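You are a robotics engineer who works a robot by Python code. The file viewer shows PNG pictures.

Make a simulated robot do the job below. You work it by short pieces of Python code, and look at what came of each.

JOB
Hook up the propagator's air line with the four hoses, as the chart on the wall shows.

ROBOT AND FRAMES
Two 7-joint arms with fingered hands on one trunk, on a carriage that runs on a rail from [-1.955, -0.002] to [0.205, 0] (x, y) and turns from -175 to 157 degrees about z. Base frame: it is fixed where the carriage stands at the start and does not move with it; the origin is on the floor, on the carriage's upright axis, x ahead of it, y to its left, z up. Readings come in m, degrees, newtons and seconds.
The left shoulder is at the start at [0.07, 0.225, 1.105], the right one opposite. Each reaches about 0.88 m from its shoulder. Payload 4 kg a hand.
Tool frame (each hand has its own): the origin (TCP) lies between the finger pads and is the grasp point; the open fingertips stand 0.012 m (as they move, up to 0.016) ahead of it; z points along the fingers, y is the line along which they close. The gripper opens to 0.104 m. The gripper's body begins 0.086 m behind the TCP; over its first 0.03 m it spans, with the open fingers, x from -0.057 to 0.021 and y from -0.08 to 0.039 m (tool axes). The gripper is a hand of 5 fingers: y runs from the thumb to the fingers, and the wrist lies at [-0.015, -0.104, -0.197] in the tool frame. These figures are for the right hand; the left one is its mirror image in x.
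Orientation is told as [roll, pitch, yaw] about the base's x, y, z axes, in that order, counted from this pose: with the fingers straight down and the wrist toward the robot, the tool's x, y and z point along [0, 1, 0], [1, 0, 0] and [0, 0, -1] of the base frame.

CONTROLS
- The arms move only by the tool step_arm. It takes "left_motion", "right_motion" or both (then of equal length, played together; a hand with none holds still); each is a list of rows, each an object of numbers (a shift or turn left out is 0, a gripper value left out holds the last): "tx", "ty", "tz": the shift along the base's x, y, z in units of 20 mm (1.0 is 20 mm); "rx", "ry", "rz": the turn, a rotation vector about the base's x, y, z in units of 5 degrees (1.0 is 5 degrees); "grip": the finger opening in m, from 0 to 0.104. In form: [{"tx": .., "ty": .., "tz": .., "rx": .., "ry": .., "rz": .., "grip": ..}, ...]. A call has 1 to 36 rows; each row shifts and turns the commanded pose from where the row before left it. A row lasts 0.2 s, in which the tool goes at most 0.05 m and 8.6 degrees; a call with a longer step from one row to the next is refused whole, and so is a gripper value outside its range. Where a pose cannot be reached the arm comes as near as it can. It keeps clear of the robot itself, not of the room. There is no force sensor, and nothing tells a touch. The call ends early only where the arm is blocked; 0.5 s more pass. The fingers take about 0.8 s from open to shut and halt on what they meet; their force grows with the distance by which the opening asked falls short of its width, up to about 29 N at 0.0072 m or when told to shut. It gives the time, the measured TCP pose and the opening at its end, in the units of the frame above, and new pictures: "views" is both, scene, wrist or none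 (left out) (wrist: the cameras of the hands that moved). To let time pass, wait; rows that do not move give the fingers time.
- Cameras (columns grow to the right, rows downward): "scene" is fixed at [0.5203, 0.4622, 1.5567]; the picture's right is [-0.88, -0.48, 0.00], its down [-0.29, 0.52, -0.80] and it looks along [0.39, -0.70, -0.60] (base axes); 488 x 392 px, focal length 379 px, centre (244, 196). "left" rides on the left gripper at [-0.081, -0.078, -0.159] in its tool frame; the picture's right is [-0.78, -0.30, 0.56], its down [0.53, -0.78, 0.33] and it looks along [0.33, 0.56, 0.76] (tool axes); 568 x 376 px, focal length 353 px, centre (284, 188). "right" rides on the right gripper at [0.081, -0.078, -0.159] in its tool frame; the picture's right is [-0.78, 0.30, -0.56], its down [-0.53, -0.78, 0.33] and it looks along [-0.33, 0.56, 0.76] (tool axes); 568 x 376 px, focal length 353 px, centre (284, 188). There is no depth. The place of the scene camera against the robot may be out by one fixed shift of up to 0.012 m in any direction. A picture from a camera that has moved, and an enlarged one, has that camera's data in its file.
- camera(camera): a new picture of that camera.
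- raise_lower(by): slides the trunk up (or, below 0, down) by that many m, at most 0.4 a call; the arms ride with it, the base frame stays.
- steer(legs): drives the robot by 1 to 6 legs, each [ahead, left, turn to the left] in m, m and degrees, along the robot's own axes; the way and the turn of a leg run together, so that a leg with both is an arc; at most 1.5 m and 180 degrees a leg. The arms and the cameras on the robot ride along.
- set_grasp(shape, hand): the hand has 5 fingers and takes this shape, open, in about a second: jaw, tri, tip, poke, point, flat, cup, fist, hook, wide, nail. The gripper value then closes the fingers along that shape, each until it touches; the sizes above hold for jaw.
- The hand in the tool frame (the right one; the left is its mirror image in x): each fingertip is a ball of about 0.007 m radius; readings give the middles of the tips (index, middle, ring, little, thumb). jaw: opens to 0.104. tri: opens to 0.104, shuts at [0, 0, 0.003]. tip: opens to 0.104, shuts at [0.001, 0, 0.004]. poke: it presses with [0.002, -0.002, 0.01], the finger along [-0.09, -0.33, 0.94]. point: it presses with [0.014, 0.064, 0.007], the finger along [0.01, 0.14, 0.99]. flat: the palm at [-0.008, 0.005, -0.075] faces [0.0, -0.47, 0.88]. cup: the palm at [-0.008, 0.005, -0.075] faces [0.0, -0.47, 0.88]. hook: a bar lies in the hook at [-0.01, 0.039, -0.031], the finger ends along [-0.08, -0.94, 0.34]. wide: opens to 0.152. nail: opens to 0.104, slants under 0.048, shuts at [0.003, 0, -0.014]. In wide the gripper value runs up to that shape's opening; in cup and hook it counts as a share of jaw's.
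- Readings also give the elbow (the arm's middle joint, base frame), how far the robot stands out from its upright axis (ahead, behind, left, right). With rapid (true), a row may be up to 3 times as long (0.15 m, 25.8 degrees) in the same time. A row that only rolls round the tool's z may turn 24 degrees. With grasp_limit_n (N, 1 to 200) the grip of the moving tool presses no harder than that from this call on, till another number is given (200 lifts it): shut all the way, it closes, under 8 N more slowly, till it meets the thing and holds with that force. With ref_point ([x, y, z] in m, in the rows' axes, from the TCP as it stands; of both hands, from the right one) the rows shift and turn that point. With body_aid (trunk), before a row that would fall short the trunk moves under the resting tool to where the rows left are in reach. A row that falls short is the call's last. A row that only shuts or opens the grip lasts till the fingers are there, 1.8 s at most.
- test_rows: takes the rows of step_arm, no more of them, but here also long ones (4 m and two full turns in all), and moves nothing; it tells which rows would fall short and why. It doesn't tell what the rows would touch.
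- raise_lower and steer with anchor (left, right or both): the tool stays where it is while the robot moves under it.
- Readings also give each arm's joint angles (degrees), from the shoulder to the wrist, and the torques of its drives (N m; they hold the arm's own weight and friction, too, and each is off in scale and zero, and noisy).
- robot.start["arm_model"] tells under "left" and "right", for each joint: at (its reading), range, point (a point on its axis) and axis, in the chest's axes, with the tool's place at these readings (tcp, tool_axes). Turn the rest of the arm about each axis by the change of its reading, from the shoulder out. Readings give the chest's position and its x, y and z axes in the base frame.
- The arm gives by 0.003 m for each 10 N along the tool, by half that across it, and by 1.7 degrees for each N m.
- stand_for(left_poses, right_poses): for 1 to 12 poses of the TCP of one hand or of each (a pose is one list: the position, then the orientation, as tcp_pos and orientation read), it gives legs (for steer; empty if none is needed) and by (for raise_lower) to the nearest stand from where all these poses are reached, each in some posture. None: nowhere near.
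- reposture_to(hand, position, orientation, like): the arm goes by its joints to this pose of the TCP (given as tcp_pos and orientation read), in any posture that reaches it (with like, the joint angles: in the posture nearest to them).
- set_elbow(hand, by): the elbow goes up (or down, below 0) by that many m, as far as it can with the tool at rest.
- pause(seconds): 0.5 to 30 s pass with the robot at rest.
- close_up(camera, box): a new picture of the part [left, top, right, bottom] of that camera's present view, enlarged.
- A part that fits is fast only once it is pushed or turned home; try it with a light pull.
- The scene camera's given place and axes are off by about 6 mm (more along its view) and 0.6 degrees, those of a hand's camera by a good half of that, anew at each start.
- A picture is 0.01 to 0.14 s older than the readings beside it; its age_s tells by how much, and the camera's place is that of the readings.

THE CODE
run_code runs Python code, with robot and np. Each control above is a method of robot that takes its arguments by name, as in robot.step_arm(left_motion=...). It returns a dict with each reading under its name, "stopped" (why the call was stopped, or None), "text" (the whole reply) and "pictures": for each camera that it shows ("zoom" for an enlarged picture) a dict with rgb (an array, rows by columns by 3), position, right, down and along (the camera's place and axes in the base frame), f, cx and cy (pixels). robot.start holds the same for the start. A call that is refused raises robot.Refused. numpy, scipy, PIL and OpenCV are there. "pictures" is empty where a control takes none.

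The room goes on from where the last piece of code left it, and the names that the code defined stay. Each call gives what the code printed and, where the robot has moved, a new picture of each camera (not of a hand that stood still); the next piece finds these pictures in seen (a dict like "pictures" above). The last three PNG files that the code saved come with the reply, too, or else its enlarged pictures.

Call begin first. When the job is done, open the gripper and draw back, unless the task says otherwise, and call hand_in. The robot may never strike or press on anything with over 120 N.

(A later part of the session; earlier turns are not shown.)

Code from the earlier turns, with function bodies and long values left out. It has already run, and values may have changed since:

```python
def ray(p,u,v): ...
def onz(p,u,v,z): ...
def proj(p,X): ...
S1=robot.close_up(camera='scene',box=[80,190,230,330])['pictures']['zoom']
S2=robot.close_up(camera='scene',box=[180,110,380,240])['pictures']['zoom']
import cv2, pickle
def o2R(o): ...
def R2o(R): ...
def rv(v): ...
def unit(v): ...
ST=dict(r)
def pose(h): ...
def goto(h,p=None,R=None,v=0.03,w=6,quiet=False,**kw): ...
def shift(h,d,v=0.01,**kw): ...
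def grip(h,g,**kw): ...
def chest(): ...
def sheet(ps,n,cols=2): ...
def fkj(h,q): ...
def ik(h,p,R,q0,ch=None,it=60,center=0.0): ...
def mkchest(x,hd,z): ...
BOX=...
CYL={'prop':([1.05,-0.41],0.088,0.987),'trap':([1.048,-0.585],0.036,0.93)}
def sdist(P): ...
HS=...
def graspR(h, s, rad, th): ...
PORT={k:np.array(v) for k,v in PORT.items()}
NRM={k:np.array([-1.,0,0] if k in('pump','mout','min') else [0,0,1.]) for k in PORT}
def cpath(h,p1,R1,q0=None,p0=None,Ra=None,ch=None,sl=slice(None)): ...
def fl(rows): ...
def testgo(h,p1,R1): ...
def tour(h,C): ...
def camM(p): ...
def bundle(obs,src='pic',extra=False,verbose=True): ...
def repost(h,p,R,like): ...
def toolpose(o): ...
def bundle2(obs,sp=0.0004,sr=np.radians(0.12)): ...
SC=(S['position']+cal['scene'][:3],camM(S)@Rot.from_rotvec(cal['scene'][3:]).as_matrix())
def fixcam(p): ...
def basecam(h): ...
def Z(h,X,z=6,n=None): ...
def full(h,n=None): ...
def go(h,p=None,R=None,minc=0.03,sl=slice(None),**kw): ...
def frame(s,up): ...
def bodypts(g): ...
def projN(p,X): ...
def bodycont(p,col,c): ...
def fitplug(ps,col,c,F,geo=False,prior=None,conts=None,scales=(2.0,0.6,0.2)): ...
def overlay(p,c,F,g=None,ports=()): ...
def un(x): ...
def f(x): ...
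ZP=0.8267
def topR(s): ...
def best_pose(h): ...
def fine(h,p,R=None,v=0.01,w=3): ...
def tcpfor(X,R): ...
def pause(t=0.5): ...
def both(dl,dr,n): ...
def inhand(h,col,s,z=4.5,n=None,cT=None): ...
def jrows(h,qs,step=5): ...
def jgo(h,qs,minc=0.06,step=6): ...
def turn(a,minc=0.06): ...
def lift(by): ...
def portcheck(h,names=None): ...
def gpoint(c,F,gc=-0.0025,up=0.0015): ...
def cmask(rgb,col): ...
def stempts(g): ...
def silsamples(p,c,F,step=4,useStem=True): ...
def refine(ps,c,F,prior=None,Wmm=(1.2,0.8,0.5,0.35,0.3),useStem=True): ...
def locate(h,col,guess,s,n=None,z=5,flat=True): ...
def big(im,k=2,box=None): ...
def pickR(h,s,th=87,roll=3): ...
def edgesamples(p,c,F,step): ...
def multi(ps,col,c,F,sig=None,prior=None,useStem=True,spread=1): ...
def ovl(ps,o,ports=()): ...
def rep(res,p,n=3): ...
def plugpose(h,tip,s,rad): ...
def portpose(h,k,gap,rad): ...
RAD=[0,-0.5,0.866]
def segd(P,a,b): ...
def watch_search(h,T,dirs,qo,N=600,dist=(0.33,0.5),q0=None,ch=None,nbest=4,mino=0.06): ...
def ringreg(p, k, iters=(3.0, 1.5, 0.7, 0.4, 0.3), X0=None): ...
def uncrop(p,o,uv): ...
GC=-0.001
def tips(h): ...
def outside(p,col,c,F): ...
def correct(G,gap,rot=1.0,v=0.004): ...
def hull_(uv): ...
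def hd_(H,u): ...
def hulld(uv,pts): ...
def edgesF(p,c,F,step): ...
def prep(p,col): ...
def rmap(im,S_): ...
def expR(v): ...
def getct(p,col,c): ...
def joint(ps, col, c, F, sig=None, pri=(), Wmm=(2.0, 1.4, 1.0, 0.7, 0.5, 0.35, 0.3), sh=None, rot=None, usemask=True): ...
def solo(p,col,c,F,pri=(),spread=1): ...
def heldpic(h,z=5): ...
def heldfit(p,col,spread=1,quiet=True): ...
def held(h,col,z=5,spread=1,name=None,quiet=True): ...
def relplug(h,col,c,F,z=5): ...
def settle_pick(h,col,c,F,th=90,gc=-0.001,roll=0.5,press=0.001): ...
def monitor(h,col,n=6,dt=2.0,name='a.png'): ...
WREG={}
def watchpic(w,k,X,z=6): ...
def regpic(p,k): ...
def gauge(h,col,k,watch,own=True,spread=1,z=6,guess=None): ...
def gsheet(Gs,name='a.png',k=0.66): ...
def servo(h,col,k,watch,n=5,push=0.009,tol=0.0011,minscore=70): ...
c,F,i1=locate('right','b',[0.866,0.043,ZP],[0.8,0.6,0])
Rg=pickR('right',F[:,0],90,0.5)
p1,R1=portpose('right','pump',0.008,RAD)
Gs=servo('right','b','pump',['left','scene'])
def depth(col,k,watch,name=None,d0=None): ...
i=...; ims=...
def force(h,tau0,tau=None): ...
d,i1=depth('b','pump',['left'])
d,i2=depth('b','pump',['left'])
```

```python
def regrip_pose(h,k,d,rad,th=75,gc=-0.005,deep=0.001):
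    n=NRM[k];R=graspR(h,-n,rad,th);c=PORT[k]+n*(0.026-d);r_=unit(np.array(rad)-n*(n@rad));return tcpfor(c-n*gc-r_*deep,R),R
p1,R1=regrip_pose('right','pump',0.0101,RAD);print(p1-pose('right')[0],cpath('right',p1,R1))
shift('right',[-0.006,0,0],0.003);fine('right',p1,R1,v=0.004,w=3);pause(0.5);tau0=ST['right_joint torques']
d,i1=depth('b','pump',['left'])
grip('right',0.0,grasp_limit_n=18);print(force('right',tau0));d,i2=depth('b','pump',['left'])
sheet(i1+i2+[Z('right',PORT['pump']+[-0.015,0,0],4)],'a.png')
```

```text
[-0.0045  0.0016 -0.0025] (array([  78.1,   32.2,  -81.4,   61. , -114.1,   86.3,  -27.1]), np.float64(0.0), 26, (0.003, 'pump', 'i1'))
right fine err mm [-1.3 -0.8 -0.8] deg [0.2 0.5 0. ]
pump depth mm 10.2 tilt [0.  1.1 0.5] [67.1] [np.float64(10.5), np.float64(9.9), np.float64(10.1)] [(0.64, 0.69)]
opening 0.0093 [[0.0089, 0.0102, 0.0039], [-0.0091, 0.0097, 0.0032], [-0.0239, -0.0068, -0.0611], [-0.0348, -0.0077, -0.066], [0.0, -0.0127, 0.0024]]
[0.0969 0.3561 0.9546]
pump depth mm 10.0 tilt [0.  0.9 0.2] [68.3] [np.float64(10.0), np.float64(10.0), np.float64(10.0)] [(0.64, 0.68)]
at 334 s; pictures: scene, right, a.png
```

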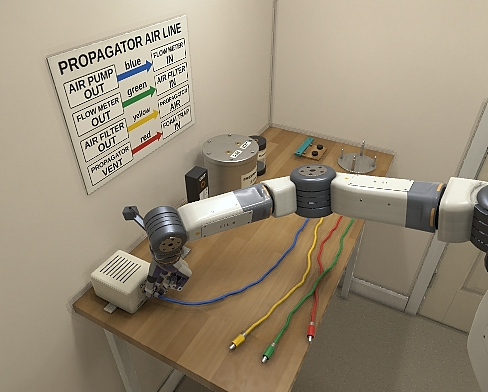

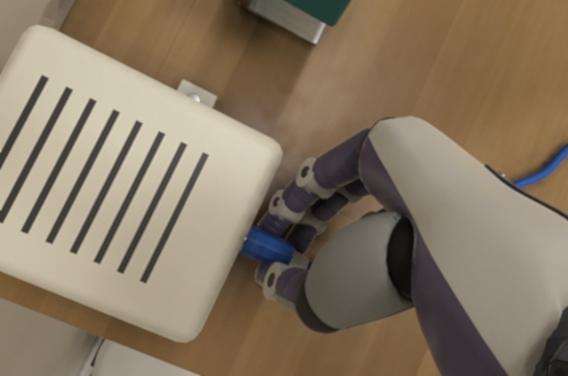

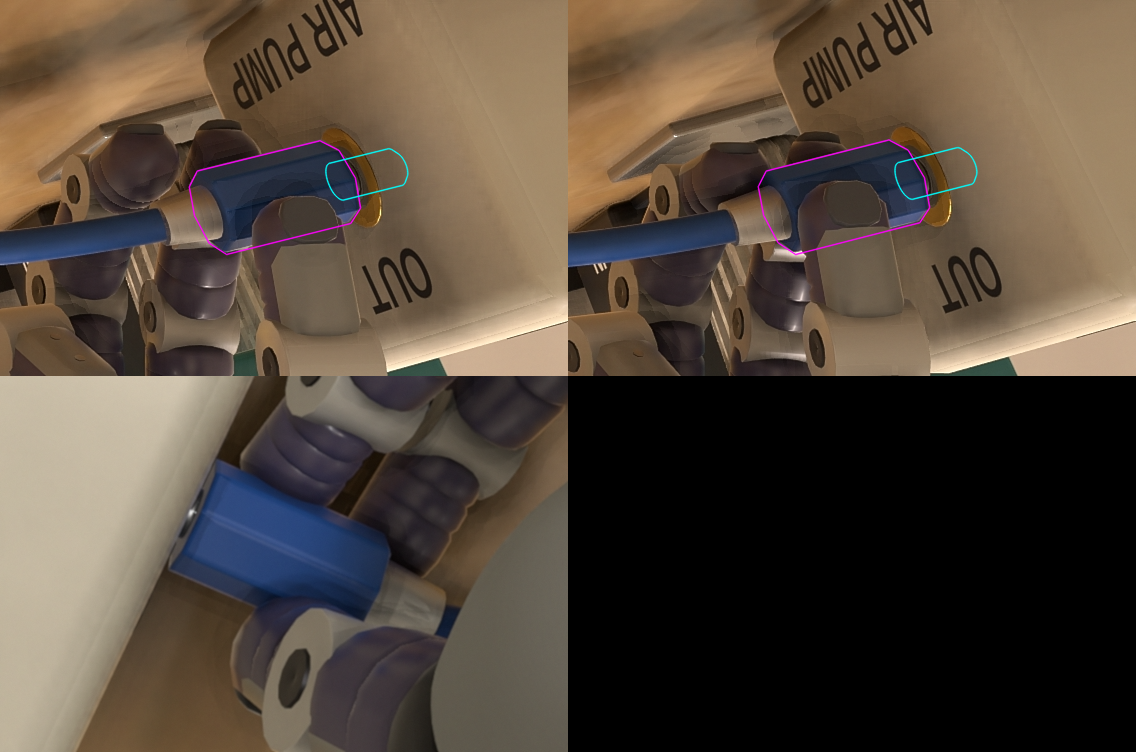

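```python
ims=[];pushed=0
for j in range(5):
    shift('right',[0.003,0,0],0.003);pushed+=0.003;d,i=depth('b','pump',['left']);ims+=i;Fo=force('right',tau0);print(pushed,ST['right_tcp_pos'],np.round(Fo,1),tips('right'))
    if Fo[0]>20:break
sheet(ims[-3:]+[Z('right',PORT['pump']+[-0.015,0,0],4)],'a.png')
```

```text
pump depth mm 9.9 tilt [ 0.   1.4 -0. ] [69.4] [np.float64(9.9), np.float64(9.9), np.float64(9.9)] [(0.66, 0.68)]
0.003 [0.9639, 0.0536, 0.8611] [6.1 1.9 0.1] (0.009, [[8.5, 10.6, 4.5], [-9.0, 11.0, 3.2], [-1.0, -12.8, 1.6]])
pump depth mm 10.2 tilt [0.  1.4 0.2] [64.9] [np.float64(10.2), np.float64(10.2), np.float64(10.1)] [(0.64, 0.64)]
0.006 [0.9654, 0.0535, 0.8608] [9.  2.3 1.7] (0.0088, [[8.5, 10.6, 4.5], [-9.0, 11.0, 3.2], [-0.9, -13.2, 3.0]])
pump depth mm 12.8 tilt [0.  0.8 0.1] [55.0] [np.float64(12.8), np.float64(12.7), np.float64(12.7)] [(0.15, 0.32)]
0.009000000000000001 [0.9685, 0.0526, 0.8605] [12.7  2.9 -0.3] (0.0082, [[8.5, 10.6, 4.5], [-9.0, 11.0, 3.2], [-1.7, -14.5, 2.4]])
pump depth mm 13.4 tilt [ 0.  -0.3  0.7] [38.4] [np.float64(13.3), np.float64(13.4), np.float64(13.4)] [(0.12, 0.29)]
0.012 [0.9694, 0.0532, 0.8606] [17.4  3.1  1.7] (0.0082, [[8.5, 10.6, 4.5], [-9.0, 11.0, 3.2], [-2.5, -12.8, 2.5]])
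pump depth mm 13.7 tilt [0.  1.3 0.2] [21.5] [np.float64(13.7), np.float64(13.8), np.float64(13.8)] [(0.12, 0.26)]
0.015 [0.9701, 0.054, 0.8599] [19.1  3.3  0.2] (0.0082, [[8.5, 10.6, 4.5], [-9.0, 11.0, 3.2], [-3.0, -12.6, 3.4]])
at 338 s; pictures: scene, right, a.png
```

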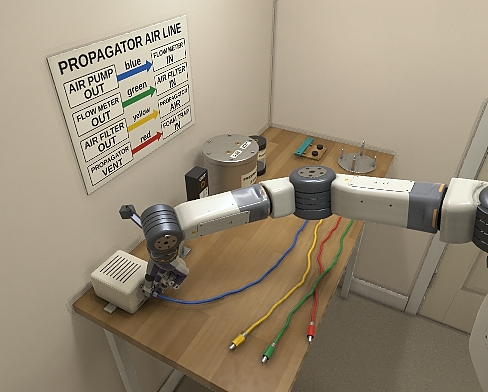

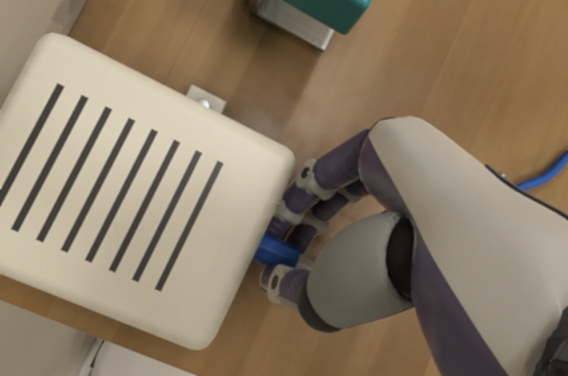

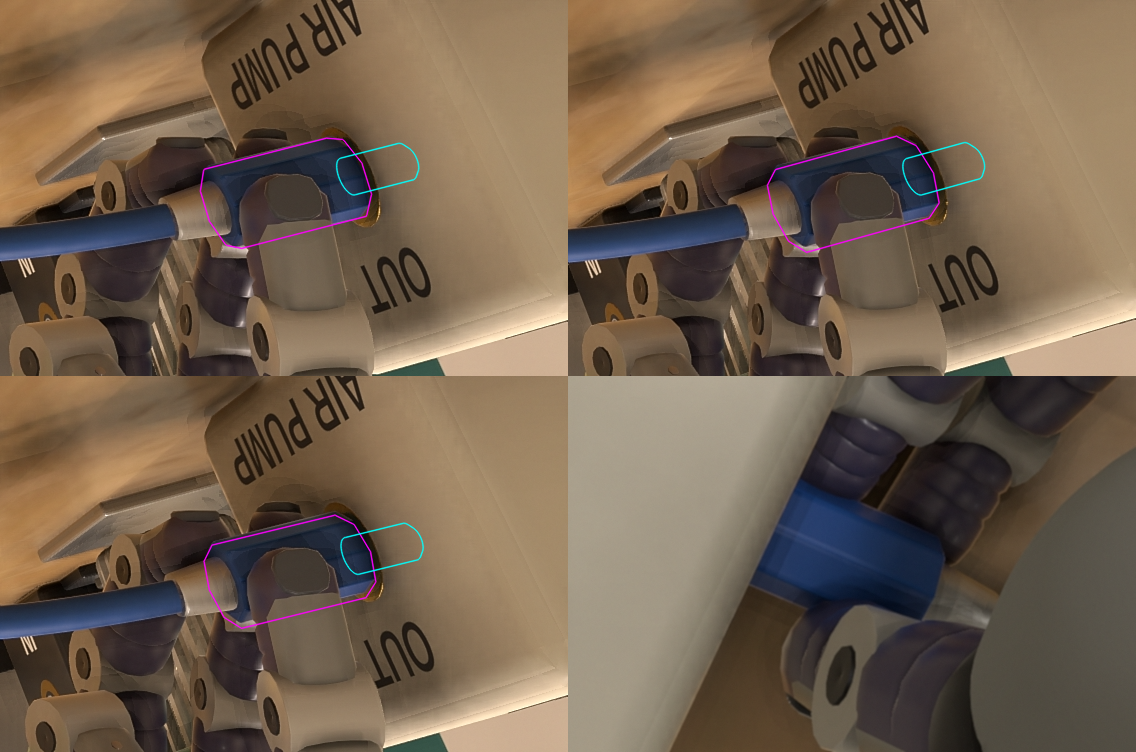

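```python
shift('right',[-0.010,0,0],0.004);print(np.round(force('right',tau0),1));ims=[]
for j in range(2):
    shift('right',[-0.002,0,0],0.002);d,i=depth('b','pump',['left']);ims+=i;Fo=force('right',tau0);print(ST['right_tcp_pos'],np.round(Fo,1))
    if Fo[0]<-4:break
shift('right',[0.002,0,0],0.002)
grip('right',0.03,grasp_limit_n=200);pause(0.5)
shift('right',np.array(RAD)*0.02+[-0.005,0,0],0.006);shift('right',[-0.05,-0.03,0.06],0.015)
d,i=depth('b','pump',['left','scene']);sheet(ims[-1:]+i,'a.png')
```

```text
[2.6 0.4 0.4]
pump depth mm 11.8 tilt [ 0.   1.6 -0.4] [11.9] [np.float64(11.8), np.float64(11.8), np.float64(11.7)] [(0.14, 0.32)]
[0.9681, 0.0524, 0.8617] [-1.6 -0.8 -0.2]
pump depth mm 11.3 tilt [ 0.   2.6 -0.3] [3.3] [np.float64(11.2), np.float64(11.3), np.float64(11.2)] [(0.16, 0.26)]
[0.9676, 0.0528, 0.8612] [-6.6 -0.3 -0.1]
opening 0.0309 [[0.0087, 0.0218, 0.0044], [-0.0077, 0.0215, 0.0043], [-0.025, -0.0069, -0.0588], [-0.0364, -0.0079, -0.0632], [0.0005, -0.0229, 0.0027]]
pump depth mm 12.2 tilt [0.  1.3 0.1] [85.5, 36.1] [np.float64(12.1), np.float64(12.1), np.float64(12.1)] [(0.16, 0.18), (0.03, 0.08)]
at 345 s; pictures: scene, right, a.png
```

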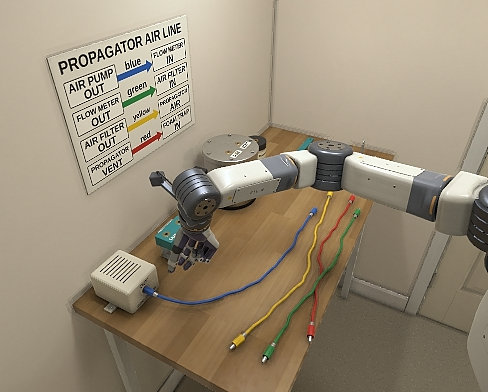

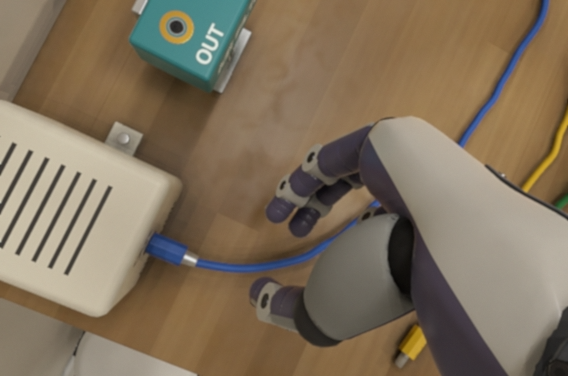

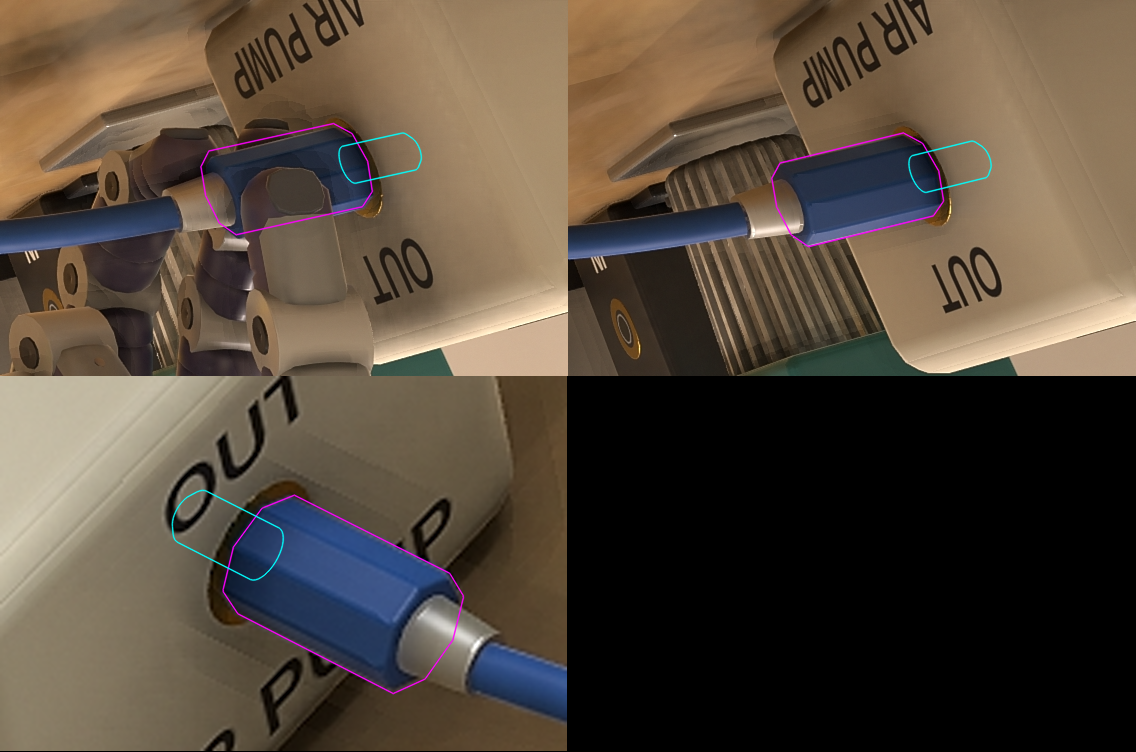

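```python
print(basecam('right')['position'])
shift('right',[0.985-basecam('right')['position'][0],0.02,0.0],0.01)
p=Z('right',PORT['pump']+[-0.008,0,0],6,'a.png');print(p['position'],p['f']/np.linalg.norm(p['position']-PORT['pump'])/1000,'px/mm')
```

```text
[ 0.9506 -0.0046  1.1276]
[0.9852 0.0156 1.1276] 7.797300501811534 px/mm
at 347 s; pictures: scene, right, a.png
```

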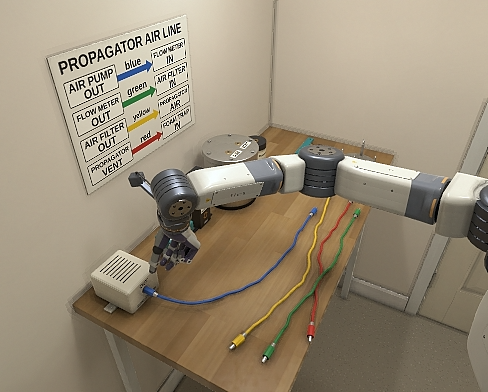

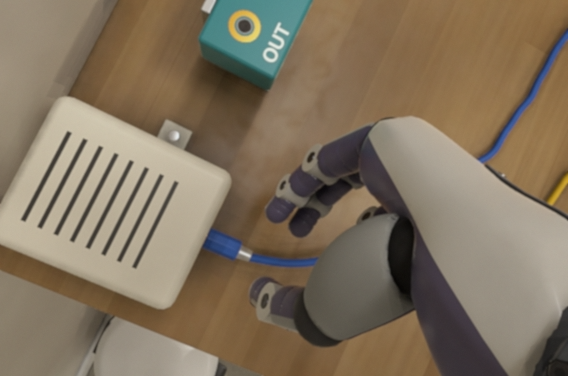

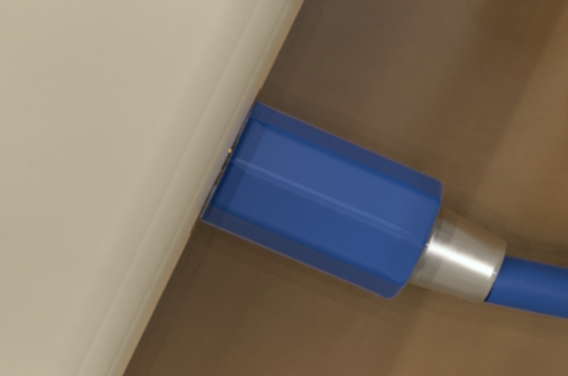

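```python
def sphover(p,h):
    im=np.array(p['rgb']).astype(np.uint8).copy();tp,R=pose(h);hs=HS.copy()
    if h=='left':hs[:,0]*=-1
    for s_ in hs:
        X=tp+R@s_[:3];u=proj(p,X);r_=s_[3]*p['f']/((X-p['position'])@p['along']);cv2.circle(im,(int(u[0]),int(u[1])),int(r_),(0,255,0),1,cv2.LINE_AA)
    return im
grip('right',0.015)
ims=[]
# hand turned so that the scene camera looks along tool y, then along tool x and z
T=np.array([0.84,-0.02,1.03]);v=unit(T-SC[0])
for nm,R in(('y',frame(v,[0,0,-1])[:,[1,0,2]]*[-1,1,1]),):
    print(np.linalg.det(R),R2o(R),cpath('right',T,R))
best=[]
for ax,sg in((1,1),(0,-1),(0,1)):
    for a in range(0,360,15):
        Fv=frame(v*sg,[0,0,-1])@rv([a,0,0]);R=Fv if ax==0 else Fv[:,[2,0,1]]
        r_=cpath('right',T,R)
        if r_[1]<0.001 and r_[2]>10 and r_[3][0]>0.08:best.append((ax,sg,a,r_[2],np.round(r_[0]),R))
for b in best:print(b[:5])
```

```text
opening 0.0148 [[0.0084, 0.009, 0.002], [-0.0092, 0.0091, 0.0021], [-0.025, -0.0071, -0.058], [-0.0371, -0.0084, -0.0638], [0.001, -0.0063, -0.0001]]
1.0000000000000002 [ -0.      41.9915 -55.0961] (array([ 95.9,  54.4, -83. ,  84.2, -82.9, 100.1, -68.4]), np.float64(0.0), 15, (0.062, 'pump', 'i1'))
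at 348 s; pictures: scene, right
```

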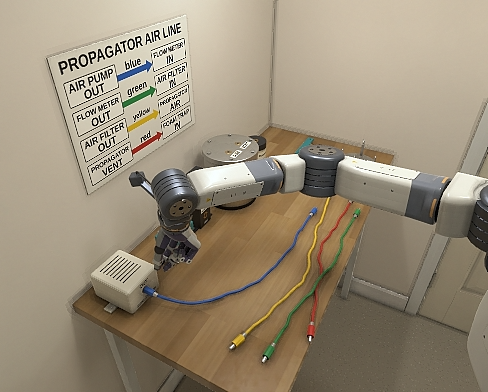

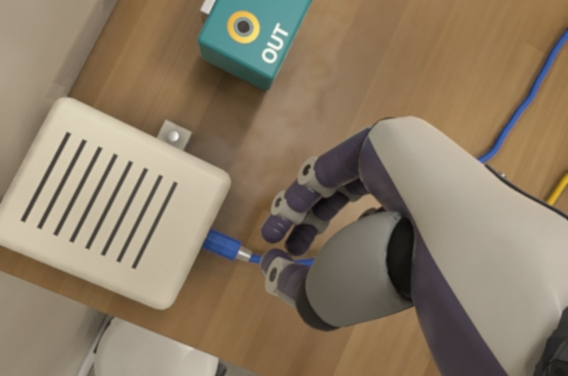

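```python
shift('right',[-0.06,-0.02,0.06],0.02)
HV=[]
def addview():
    tp,R=pose('right');p=Z('scene',tp+R@[0,-0.04,-0.09],2.3);p['hp']=best_pose('right');HV.append(p);print(np.round(R.T@unit(tp-SC[0]),2))
Rv=frame(v,[0,0,-1])[:,[1,0,2]]*[-1,1,1]
go('right',T,Rv);addview()
for ax,sg in((0,-1),(0,1)):
    cand=[]
    for a in range(0,360,15):
        R=frame(v*sg,[0,0,-1])@rv([a,0,0]);r_=cpath('right',T+[0,0,0.03],R)
        if r_[1]<0.001 and r_[2]>8 and r_[3][0]>0.08:cand.append((r_[2],a,R))
    print(sg,[c_[:2] for c_ in cand])
    if cand:
        R=max(cand,key=lambda x:x[0])[2];go('right',T+[0,0,0.03],R);addview();go('right',T,Rv)
def sphover(p,h='right'):
    im=np.array(p['rgb']).astype(np.uint8).copy();tp,R=p['hp'];im=big(im,1.5)
    for s_ in HS:
        X=tp+R@s_[:3];u=proj(p,X)*1.5;r_=1.5*s_[3]*p['f']/((X-p['position'])@p['along']);cv2.circle(im,(int(u[0]),int(u[1])),int(r_),(0,255,0),1,cv2.LINE_AA)
    return im
sheet([sphover(p) for p in HV],'a.png')
```

```text
right at [ 0.8407 -0.0224  1.0316] [0.1, 42.1, -54.8] err mm [ 0.7 -2.4  1.6] deg 0.26 q [86.6, 53.2, -68.7, 84.2, -89.2, 106.4, -68.2]
[-0.    1.   -0.01]
-1 [(12, 0), (13, 330), (13, 345)]
right at [ 0.8407 -0.0226  1.0587] [46.1, -21.9, 13.5] err mm [ 0.7 -2.6 -1.3] deg 0.3 q [67.9, 85.7, -70.4, 117.1, -113.6, 16.5, -113.7]
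[-1.    0.02 -0.02]
right at [ 0.8387 -0.0187  1.0288] [0.3, 42.1, -54.8] err mm [-1.3  1.3 -1.2] deg 0.27 q [85.9, 52.6, -68.1, 84.0, -89.7, 106.2, -68.0]
1 [(9, 30), (10, 45), (11, 60), (11, 75), (12, 90), (9, 105)]
right at [ 0.8425 -0.0196  1.0617] [-90.1, 47.6, 124.6] err mm [2.5 0.4 1.7] deg 0.47 q [60.3, 84.1, -60.1, 122.1, -94.1, 28.2, 50.9]
[ 1.   -0.04  0.01]
right at [ 0.8415 -0.0206  1.0293] [-0.2, 41.8, -54.9] err mm [ 1.5 -0.6 -0.7] deg 0.41 q [85.6, 52.4, -67.7, 83.4, -90.2, 106.8, -68.7]
at 368 s; pictures: scene, right, a.png
```

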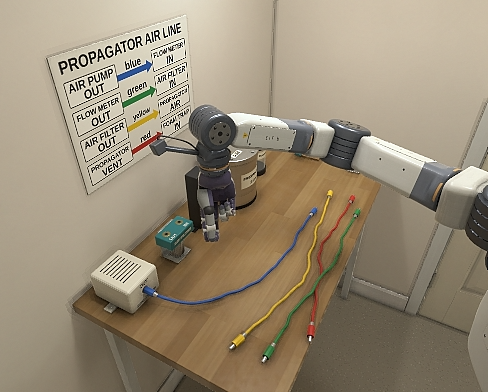

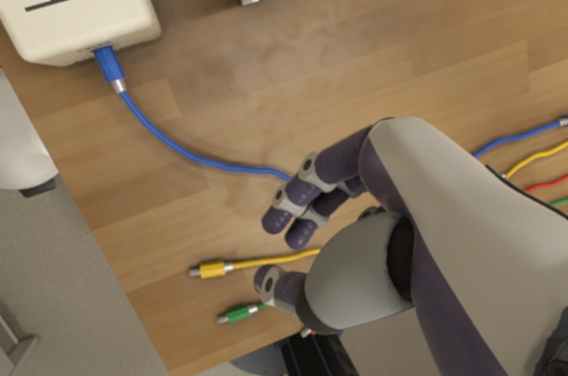

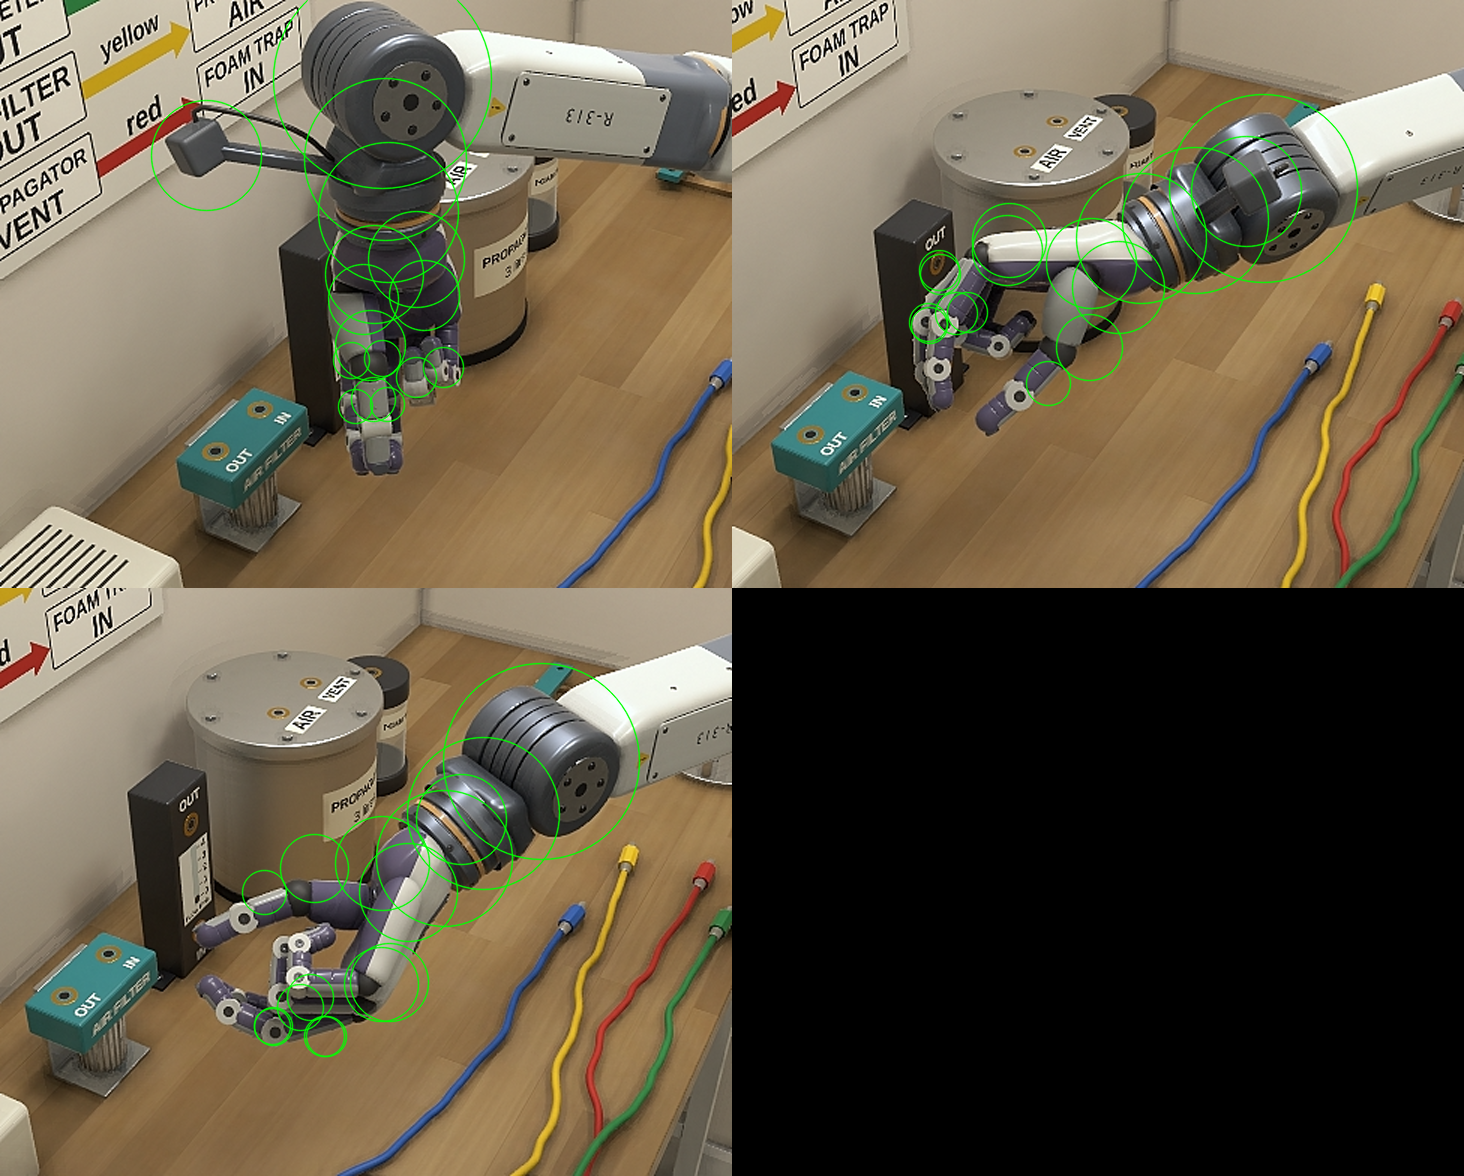

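```python
def toolpt(p,uv,ax,val):
    o,d=ray(p,uv[0]/1.5,uv[1]/1.5);tp,R=p['hp'];o=R.T@(o-tp);d=R.T@d;return np.round(o+d*(val-o[ax])/d[ax],3)
for nm,uv,xv in(('dip',(938,369),.016),('pip',(938,325),.018),('pipout',(915,322),.01),('mcp',(983,250),.02),('tip_ip',(1019,397),.01),('mp',(1062,353),.005),('meta',(1070,300),.005),('back',(1050,228),.0),('back2',(1120,225),0),('thenar',(1130,292),0),('fl1',(1145,190),-.015),('fl2',(1185,290),-.015),('cam',(1255,185),.09),('w1',(1230,125),-.015),('w2',(1285,262),-.015)):print(nm,toolpt(HV[1],(uv[0]-732,uv[1]),0,xv))
for nm,uv,yv in(('idxL',(343,410),.03),('idxL2',(335,350),.035),('metaL',(331,305),-.03),('palmL',(333,250),-.02),('palmR',(460,290),0),('flL',(331,195),-.06),('flR',(446,195),-.06),('camL',(168,140),-.08),('camB',(188,178),-.08),('camT',(195,105),-.09),('wL',(302,70),-.104),('wR',(465,90),-.104)):print(nm,toolpt(HV[0],uv,1,yv))
```

```text
dip [ 0.016  0.023 -0.008]
pip [ 0.018  0.034 -0.031]
pipout [ 0.01   0.047 -0.027]
mcp [ 0.02   0.03  -0.081]
tip_ip [ 0.01  -0.026 -0.015]
mp [ 0.005 -0.037 -0.049]
meta [ 0.005 -0.027 -0.079]
back [ 0.     0.002 -0.113]
back2 [-0.    -0.034 -0.134]
thenar [ 0.    -0.057 -0.1  ]
fl1 [-0.015 -0.039 -0.163]
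fl2 [-0.015 -0.088 -0.119]
cam [ 0.09  -0.087 -0.168]
w1 [-0.015 -0.068 -0.223]
w2 [-0.015 -0.135 -0.162]
idxL [ 0.019  0.03  -0.028]
idxL2 [ 0.021  0.035 -0.066]
metaL [ 0.021 -0.03  -0.087]
palmL [ 0.018 -0.02  -0.12 ]
palmR [-0.057  0.    -0.095]
flL [ 0.016 -0.06  -0.145]
flR [-0.048 -0.06  -0.141]
camL [ 0.102 -0.08  -0.176]
camB [ 0.092 -0.08  -0.154]
camT [ 0.085 -0.09  -0.192]
wL [ 0.027 -0.104 -0.204]
wR [-0.059 -0.104 -0.189]
at 368 s; pictures: none, as the robot has not moved
```

```python
H_=[('idip',.009,.023,-.008,.010),('mdip',-.009,.023,-.008,.010),('ipip',.0095,.035,-.031,.0115),('mpip',-.009,.037,-.031,.0115),('iprox',.0105,.033,-.055,.0115),('mprox',-.009,.036,-.055,.0115),('imcp',.010,.028,-.081,.013),('mmcp',-.012,.03,-.081,.013),('lmcp',-.042,.024,-.084,.015),
('ring',-.027,.027,-.043,.012),('little',-.046,.022,-.05,.012),('tip',0,-.026,-.015,.0115),('tprox',0,-.032,-.032,.0115),('tmp',0.001,-.037,-.049,.012),('meta',.004,-.029,-.078,.018),('palm1',.002,-.002,-.102,.019),('palm2',-.038,-.005,-.102,.02),('thenar',-.002,-.036,-.11,.023),('hypo',-.03,-.036,-.112,.025),
('flange',-.015,-.062,-.141,.036),('neck',-.015,-.08,-.165,.04),('brk',.05,-.082,-.166,.012),('cam',.086,-.086,-.17,.022),('wrist',-.015,-.104,-.197,.055)]
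HS=np.array([x[1:] for x in H_]);HN=[x[0] for x in H_];ARM=slice(19,None)
def boxover(p):
    im=big(np.array(p['rgb']).astype(np.uint8),2);t=np.linspace(0,6.29,40)
    def poly(X):cv2.polylines(im,[(projN(p,X)*2).astype(np.int32)],False,(255,0,0),1,cv2.LINE_AA)
    for n in('pump','filter','meter'):
        lo,hi=BOX[n];sq=np.array([[lo[0],lo[1]],[hi[0],lo[1]],[hi[0],hi[1]],[lo[0],hi[1]],[lo[0],lo[1]]]);poly(np.c_[sq,np.full(5,hi[2])]);poly(np.c_[sq,np.full(5,0.819)])
    for n,(c_,r_,z) in CYL.items():poly(np.c_[c_[0]+r_*np.cos(t),c_[1]+r_*np.sin(t),np.full(40,z)])
    return im
p=dict(S2,cam='scene');p=fixcam(p);q=fixcam(dict(S1,cam='scene'));sheet([boxover(p),boxover(q)],'a.png',1)
def handclear(h,p,R):
    hs=HS.copy()
    if h=='left':hs[:,0]*=-1
    P=p+hs[:,:3]@R.T;o=[]
    for n,d in sdist(P).items():k=np.argmin(d-hs[:,3]);o.append((round(float(d[k]-hs[k,3])*1000),n,HN[k]))
    return sorted(o)[:3]
for h in('left','right'):
  for k in('min','mout'):
    for th in(90,84):
      for ph in(-30,-15,0,15,30,45):
        rad=[0,np.sin(np.radians(ph))*(1 if h=='left' else -1),np.cos(np.radians(ph))];p1,R1=regrip_pose(h,k,0.007,rad,th,-0.001,-0.002);print(h,k,th,ph,handclear(h,p1,R1))
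```

```text
left min 90 -30 [(-77, 'prop', 'neck'), (-4, 'meter', 'imcp'), (30, 'table', 'tip')]
left min 90 -15 [(-43, 'prop', 'flange'), (-4, 'meter', 'imcp'), (30, 'wall', 'cam')]
left min 90 0 [(-13, 'prop', 'neck'), (-3, 'meter', 'imcp'), (30, 'wall', 'cam')]
left min 90 15 [(-3, 'meter', 'meta'), (25, 'prop', 'neck'), (30, 'filter', 'mprox')]
left min 90 30 [(-3, 'meter', 'meta'), (11, 'filter', 'mmcp'), (26, 'table', 'idip')]
left min 90 45 [(-3, 'filter', 'imcp'), (0, 'meter', 'idip'), (20, 'table', 'idip')]
left min 84 -30 [(-68, 'prop', 'wrist'), (1, 'meter', 'idip'), (29, 'table', 'tip')]
left min 84 -15 [(-43, 'prop', 'neck'), (1, 'meter', 'idip'), (38, 'table', 'tip')]
left min 84 0 [(-10, 'prop', 'neck'), (1, 'meter', 'idip'), (39, 'table', 'mdip')]
left min 84 15 [(2, 'meter', 'idip'), (29, 'prop', 'neck'), (31, 'filter', 'mprox')]
left min 84 30 [(2, 'meter', 'idip'), (11, 'filter', 'imcp'), (26, 'table', 'mdip')]
left min 84 45 [(-3, 'filter', 'imcp'), (2, 'meter', 'idip'), (19, 'table', 'mdip')]
left mout 90 -30 [(0, 'meter', 'idip'), (8, 'prop', 'meta'), (30, 'wall', 'cam')]
left mout 90 -15 [(0, 'meter', 'idip'), (19, 'prop', 'tmp'), (30, 'wall', 'cam')]
left mout 90 0 [(0, 'meter', 'idip'), (30, 'wall', 'cam'), (35, 'prop', 'tmp')]
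left mout 90 15 [(0, 'meter', 'idip'), (30, 'wall', 'cam'), (47, 'prop', 'tprox')]
left mout 90 30 [(0, 'meter', 'idip'), (30, 'wall', 'cam'), (55, 'prop', 'tip')]
left mout 90 45 [(0, 'meter', 'idip'), (30, 'wall', 'cam'), (55, 'filter', 'mpip')]
left mout 84 -30 [(1, 'meter', 'idip'), (9, 'prop', 'meta'), (49, 'wall', 'cam')]
left mout 84 -15 [(1, 'meter', 'idip'), (21, 'prop', 'tmp'), (49, 'wall', 'cam')]
left mout 84 0 [(1, 'meter', 'idip'), (36, 'prop', 'tmp'), (49, 'wall', 'cam')]
left mout 84 15 [(1, 'meter', 'idip'), (48, 'prop', 'tprox'), (49, 'wall', 'cam')]
left mout 84 30 [(2, 'meter', 'idip'), (49, 'wall', 'cam'), (56, 'prop', 'tip')]
left mout 84 45 [(2, 'meter', 'idip'), (49, 'wall', 'cam'), (55, 'filter', 'mpip')]
right min 90 -30 [(-4, 'meter', 'imcp'), (4, 'filter', 'thenar'), (30, 'table', 'tip')]
right min 90 -15 [(-4, 'meter', 'imcp'), (27, 'filter', 'meta'), (30, 'wall', 'cam')]
right min 90 0 [(-3, 'meter', 'imcp'), (30, 'wall', 'cam'), (31, 'prop', 'ipip')]
right min 90 15 [(-3, 'meter', 'meta'), (15, 'prop', 'imcp'), (30, 'wall', 'cam')]
right min 90 30 [(-3, 'meter', 'meta'), (-2, 'prop', 'imcp'), (26, 'table', 'idip')]
right min 90 45 [(-15, 'prop', 'imcp'), (0, 'meter', 'idip'), (20, 'table', 'idip')]
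right min 84 -30 [(1, 'meter', 'idip'), (5, 'filter', 'thenar'), (29, 'table', 'tip')]
right min 84 -15 [(1, 'meter', 'idip'), (27, 'filter', 'meta'), (38, 'table', 'tip')]
right min 84 0 [(1, 'meter', 'idip'), (32, 'prop', 'ipip'), (39, 'table', 'mdip')]
right min 84 15 [(2, 'meter', 'idip'), (17, 'prop', 'imcp'), (32, 'table', 'mdip')]
right min 84 30 [(0, 'prop', 'imcp'), (2, 'meter', 'idip'), (26, 'table', 'mdip')]
right min 84 45 [(-13, 'prop', 'imcp'), (2, 'meter', 'idip'), (19, 'table', 'mdip')]
right mout 90 -30 [(0, 'meter', 'idip'), (30, 'wall', 'cam'), (54, 'prop', 'idip')]
right mout 90 -15 [(0, 'meter', 'idip'), (30, 'wall', 'cam'), (43, 'prop', 'ipip')]
right mout 90 0 [(0, 'meter', 'idip'), (30, 'wall', 'cam'), (31, 'prop', 'ipip')]
right mout 90 15 [(0, 'meter', 'idip'), (22, 'prop', 'iprox'), (30, 'wall', 'cam')]
right mout 90 30 [(0, 'meter', 'idip'), (8, 'prop', 'iprox'), (30, 'wall', 'cam')]
right mout 90 45 [(-7, 'prop', 'imcp'), (0, 'meter', 'idip'), (30, 'wall', 'cam')]
right mout 84 -30 [(1, 'meter', 'idip'), (49, 'wall', 'cam'), (55, 'prop', 'idip')]
right mout 84 -15 [(1, 'meter', 'idip'), (43, 'prop', 'ipip'), (49, 'wall', 'cam')]
right mout 84 0 [(1, 'meter', 'idip'), (32, 'prop', 'ipip'), (49, 'wall', 'cam')]
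right mout 84 15 [(1, 'meter', 'idip'), (23, 'prop', 'iprox'), (49, 'wall', 'cam')]
right mout 84 30 [(2, 'meter', 'idip'), (9, 'prop', 'iprox'), (49, 'wall', 'cam')]
right mout 84 45 [(-7, 'prop', 'imcp'), (2, 'meter', 'idip'), (49, 'wall', 'cam')]
at 368 s; pictures: a.png
```

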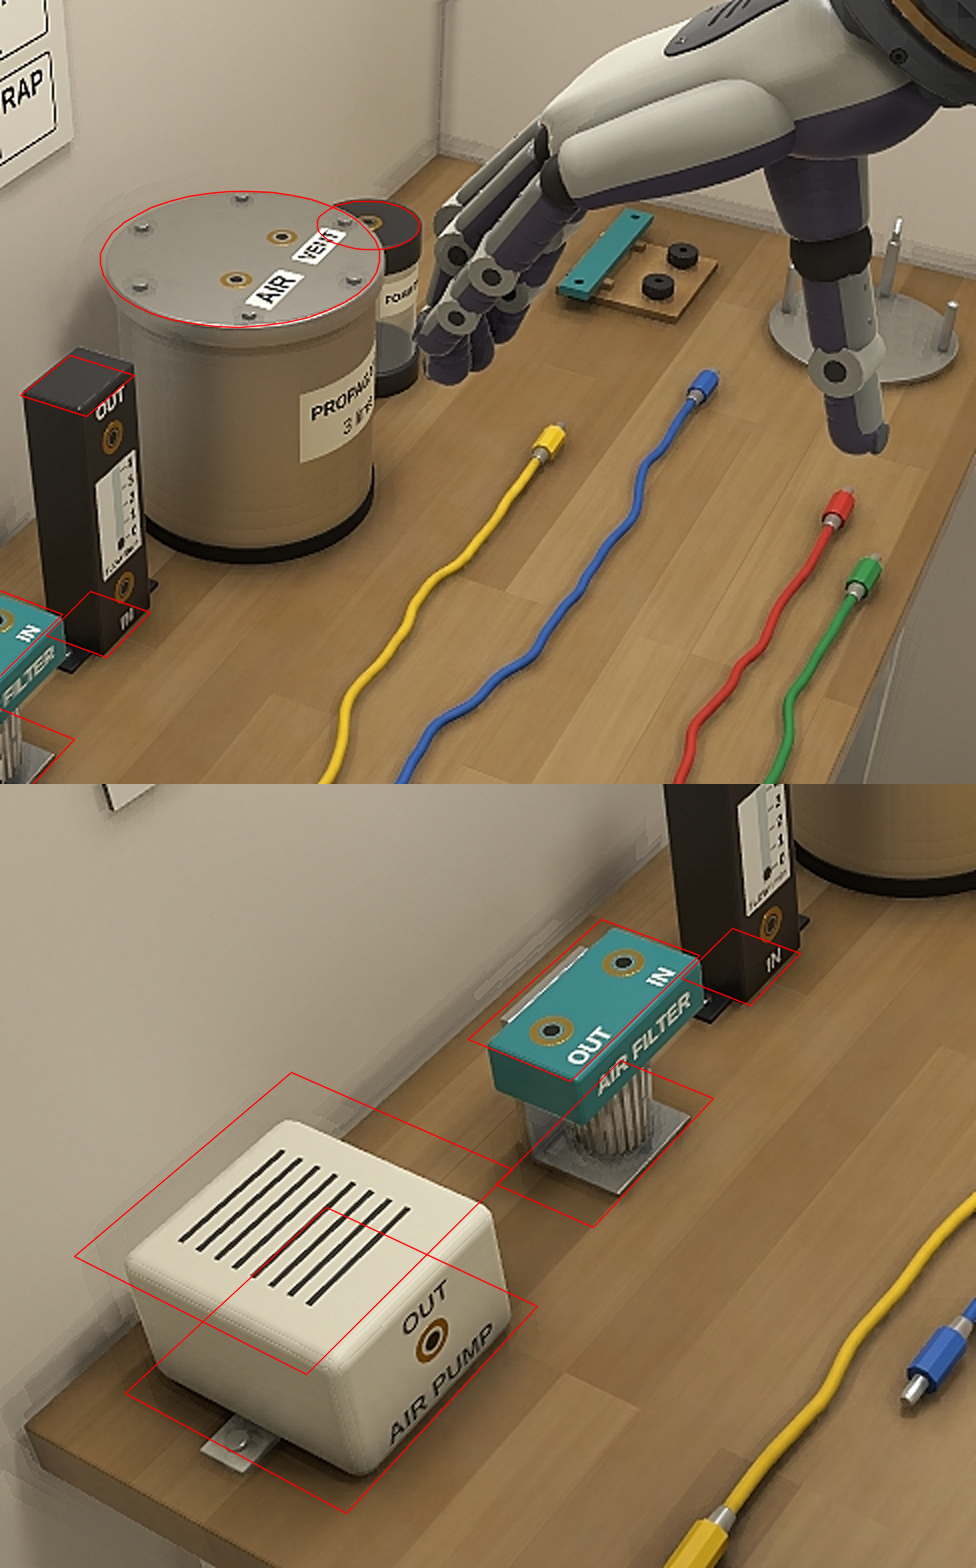

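```python
BOX['meter'][1][2]=0.999;BOX['pump']=([0.986,0.0,0.8],[1.085,0.112,0.897])
print(onz(basecam('scene'),314,212,ZP))
for hd in(0,15,25,40,55):
  for zc in(1.08,1.16,1.25):
    ch=mkchest(0.2,hd,zc);o_=[]
    for ph in(0,10):
        rad=[0,-np.sin(np.radians(ph)),np.cos(np.radians(ph))];p1,R1=regrip_pose('right','min',0.013,rad,86,-0.001,0)
        q,e=ik('right',p1,R1,[80,30,-90,50,-105,95,-30],ch,center=0.3);o_.append((ph,np.round(q).tolist(),round(e,4)))
    q,e=ik('right',[0.9,-0.25,0.832],pickR('right',[1,0,0],86,1),[80,30,-90,50,-105,95,-30],ch,center=0.3)
    print(hd,zc,o_,'pick',np.round(q).tolist(),round(e,4))
```

```text
[ 0.754  -0.4467  0.8267]
0 1.08 [(0, [92.0, 6.0, -105.0, 27.0, -112.0, 93.0, -68.0], np.float64(0.0434)), (10, [92.0, 9.0, -101.0, 27.0, -107.0, 90.0, -70.0], np.float64(0.0407))] pick [94.0, 16.0, -112.0, 53.0, -107.0, 96.0, -52.0] 0.0
0 1.16 [(0, [82.0, -5.0, -106.0, 4.0, -112.0, 83.0, -75.0], np.float64(0.0582)), (10, [85.0, 9.0, -102.0, 27.0, -108.0, 84.0, -67.0], np.float64(0.0466))] pick [85.0, 14.0, -110.0, 47.0, -112.0, 91.0, -51.0] 0.0
0 1.25 [(0, [74.0, -4.0, -108.0, 4.0, -112.0, 76.0, -70.0], np.float64(0.0743)), (10, [75.0, -1.0, -104.0, 5.0, -105.0, 74.0, -74.0], np.float64(0.0699))] pick [74.0, 7.0, -108.0, 31.0, -117.0, 83.0, -54.0] 0.0
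15 1.08 [(0, [91.0, 22.0, -106.0, 27.0, -111.0, 93.0, -69.0], np.float64(0.0)), (10, [92.0, 27.0, -102.0, 30.0, -106.0, 91.0, -71.0], np.float64(0.0))] pick [98.0, 43.0, -114.0, 74.0, -108.0, 99.0, -43.0] 0.0
15 1.16 [(0, [83.0, 17.0, -104.0, 16.0, -113.0, 86.0, -70.0], np.float64(0.0)), (10, [84.0, 24.0, -100.0, 23.0, -108.0, 84.0, -71.0], np.float64(0.0))] pick [88.0, 41.0, -111.0, 70.0, -113.0, 94.0, -41.0] 0.0
15 1.25 [(0, [77.0, 22.0, -108.0, 27.0, -111.0, 81.0, -60.0], np.float64(0.0181)), (10, [77.0, 26.0, -103.0, 29.0, -107.0, 77.0, -64.0], np.float64(0.012))] pick [76.0, 36.0, -108.0, 60.0, -117.0, 86.0, -40.0] 0.0
25 1.08 [(0, [96.0, 45.0, -109.0, 49.0, -111.0, 96.0, -60.0], np.float64(0.0)), (10, [95.0, 49.0, -104.0, 50.0, -107.0, 93.0, -63.0], np.float64(0.0))] pick [98.0, 61.0, -111.0, 84.0, -113.0, 103.0, -41.0] 0.0
25 1.16 [(0, [86.0, 43.0, -106.0, 45.0, -113.0, 90.0, -58.0], np.float64(0.0)), (10, [85.0, 47.0, -101.0, 47.0, -109.0, 87.0, -61.0], np.float64(0.0))] pick [86.0, 58.0, -107.0, 80.0, -116.0, 96.0, -38.0] 0.0
25 1.25 [(0, [75.0, 36.0, -103.0, 31.0, -114.0, 81.0, -59.0], np.float64(0.0)), (10, [75.0, 41.0, -98.0, 35.0, -109.0, 78.0, -62.0], np.float64(0.0))] pick [74.0, 53.0, -105.0, 71.0, -119.0, 87.0, -36.0] 0.0
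40 1.08 [(0, [95.0, 73.0, -102.0, 66.0, -119.0, 101.0, -58.0], np.float64(0.0)), (10, [92.0, 76.0, -95.0, 65.0, -114.0, 98.0, -61.0], np.float64(0.0))] pick [80.0, 87.0, -89.0, 95.0, -120.0, 107.0, -43.0] 0.0
40 1.16 [(0, [83.0, 70.0, -100.0, 63.0, -117.0, 92.0, -53.0], np.float64(0.0)), (10, [80.0, 74.0, -93.0, 63.0, -112.0, 88.0, -57.0], np.float64(0.0))] pick [71.0, 84.0, -92.0, 91.0, -120.0, 96.0, -37.0] 0.0
40 1.25 [(0, [70.0, 64.0, -98.0, 53.0, -115.0, 82.0, -51.0], np.float64(0.0)), (10, [67.0, 69.0, -92.0, 55.0, -110.0, 77.0, -55.0], np.float64(0.0))] pick [61.0, 77.0, -94.0, 82.0, -120.0, 85.0, -33.0] 0.0
55 1.08 [(0, [63.0, 98.0, -73.0, 73.0, -117.0, 98.0, -58.0], np.float64(0.0)), (10, [61.0, 101.0, -71.0, 72.0, -108.0, 92.0, -61.0], np.float64(0.0))] pick [44.0, 113.0, -72.0, 100.0, -106.0, 88.0, -39.0] 0.0
55 1.16 [(0, [60.0, 94.0, -83.0, 70.0, -113.0, 87.0, -52.0], np.float64(0.0)), (10, [58.0, 98.0, -82.0, 69.0, -104.0, 80.0, -57.0], np.float64(0.0))] pick [45.0, 106.0, -82.0, 96.0, -110.0, 80.0, -34.0] 0.0
55 1.25 [(0, [52.0, 86.0, -89.0, 62.0, -109.0, 75.0, -48.0], np.float64(0.0)), (10, [49.0, 90.0, -87.0, 62.0, -98.0, 67.0, -54.0], np.float64(0.0))] pick [39.0, 96.0, -88.0, 87.0, -112.0, 71.0, -28.0] 0.0
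at 368 s; pictures: none, as the robot has not moved
```

```python
bR=onz(basecam('scene'),314,212,ZP)
R=o2R([0,0,-10]);print(cpath('right',bR+[0,0,0.09],R))
go('right',bR+[0,0,0.09],R)
c,F,i1=locate('right','b',bR,[-0.2,-1,0]);sheet([i1,Z('scene',c,4)],'a.png')
```

```text
(array([  71.2,  121.9,  -88.8,  113.2, -111. ,   41.1, -139.6]), np.float64(0.0), 10, (0.095, 'table', 'idip'))
right at [ 0.7557 -0.45    0.9168] [0.3, 0.1, -9.9] err mm [ 1.7 -3.3  0.1] deg 0.33 q [73.7, 121.8, -90.3, 112.5, -110.1, 41.6, -141.4]
right b c [ 0.7569 -0.4465  0.8267] s [-0.0749 -0.9972  0.0011] roll 0.8 (1.0, 0.0) rel tcp [  1.5   2.8 -89.5]
at 371 s; pictures: scene, right, a.png
```

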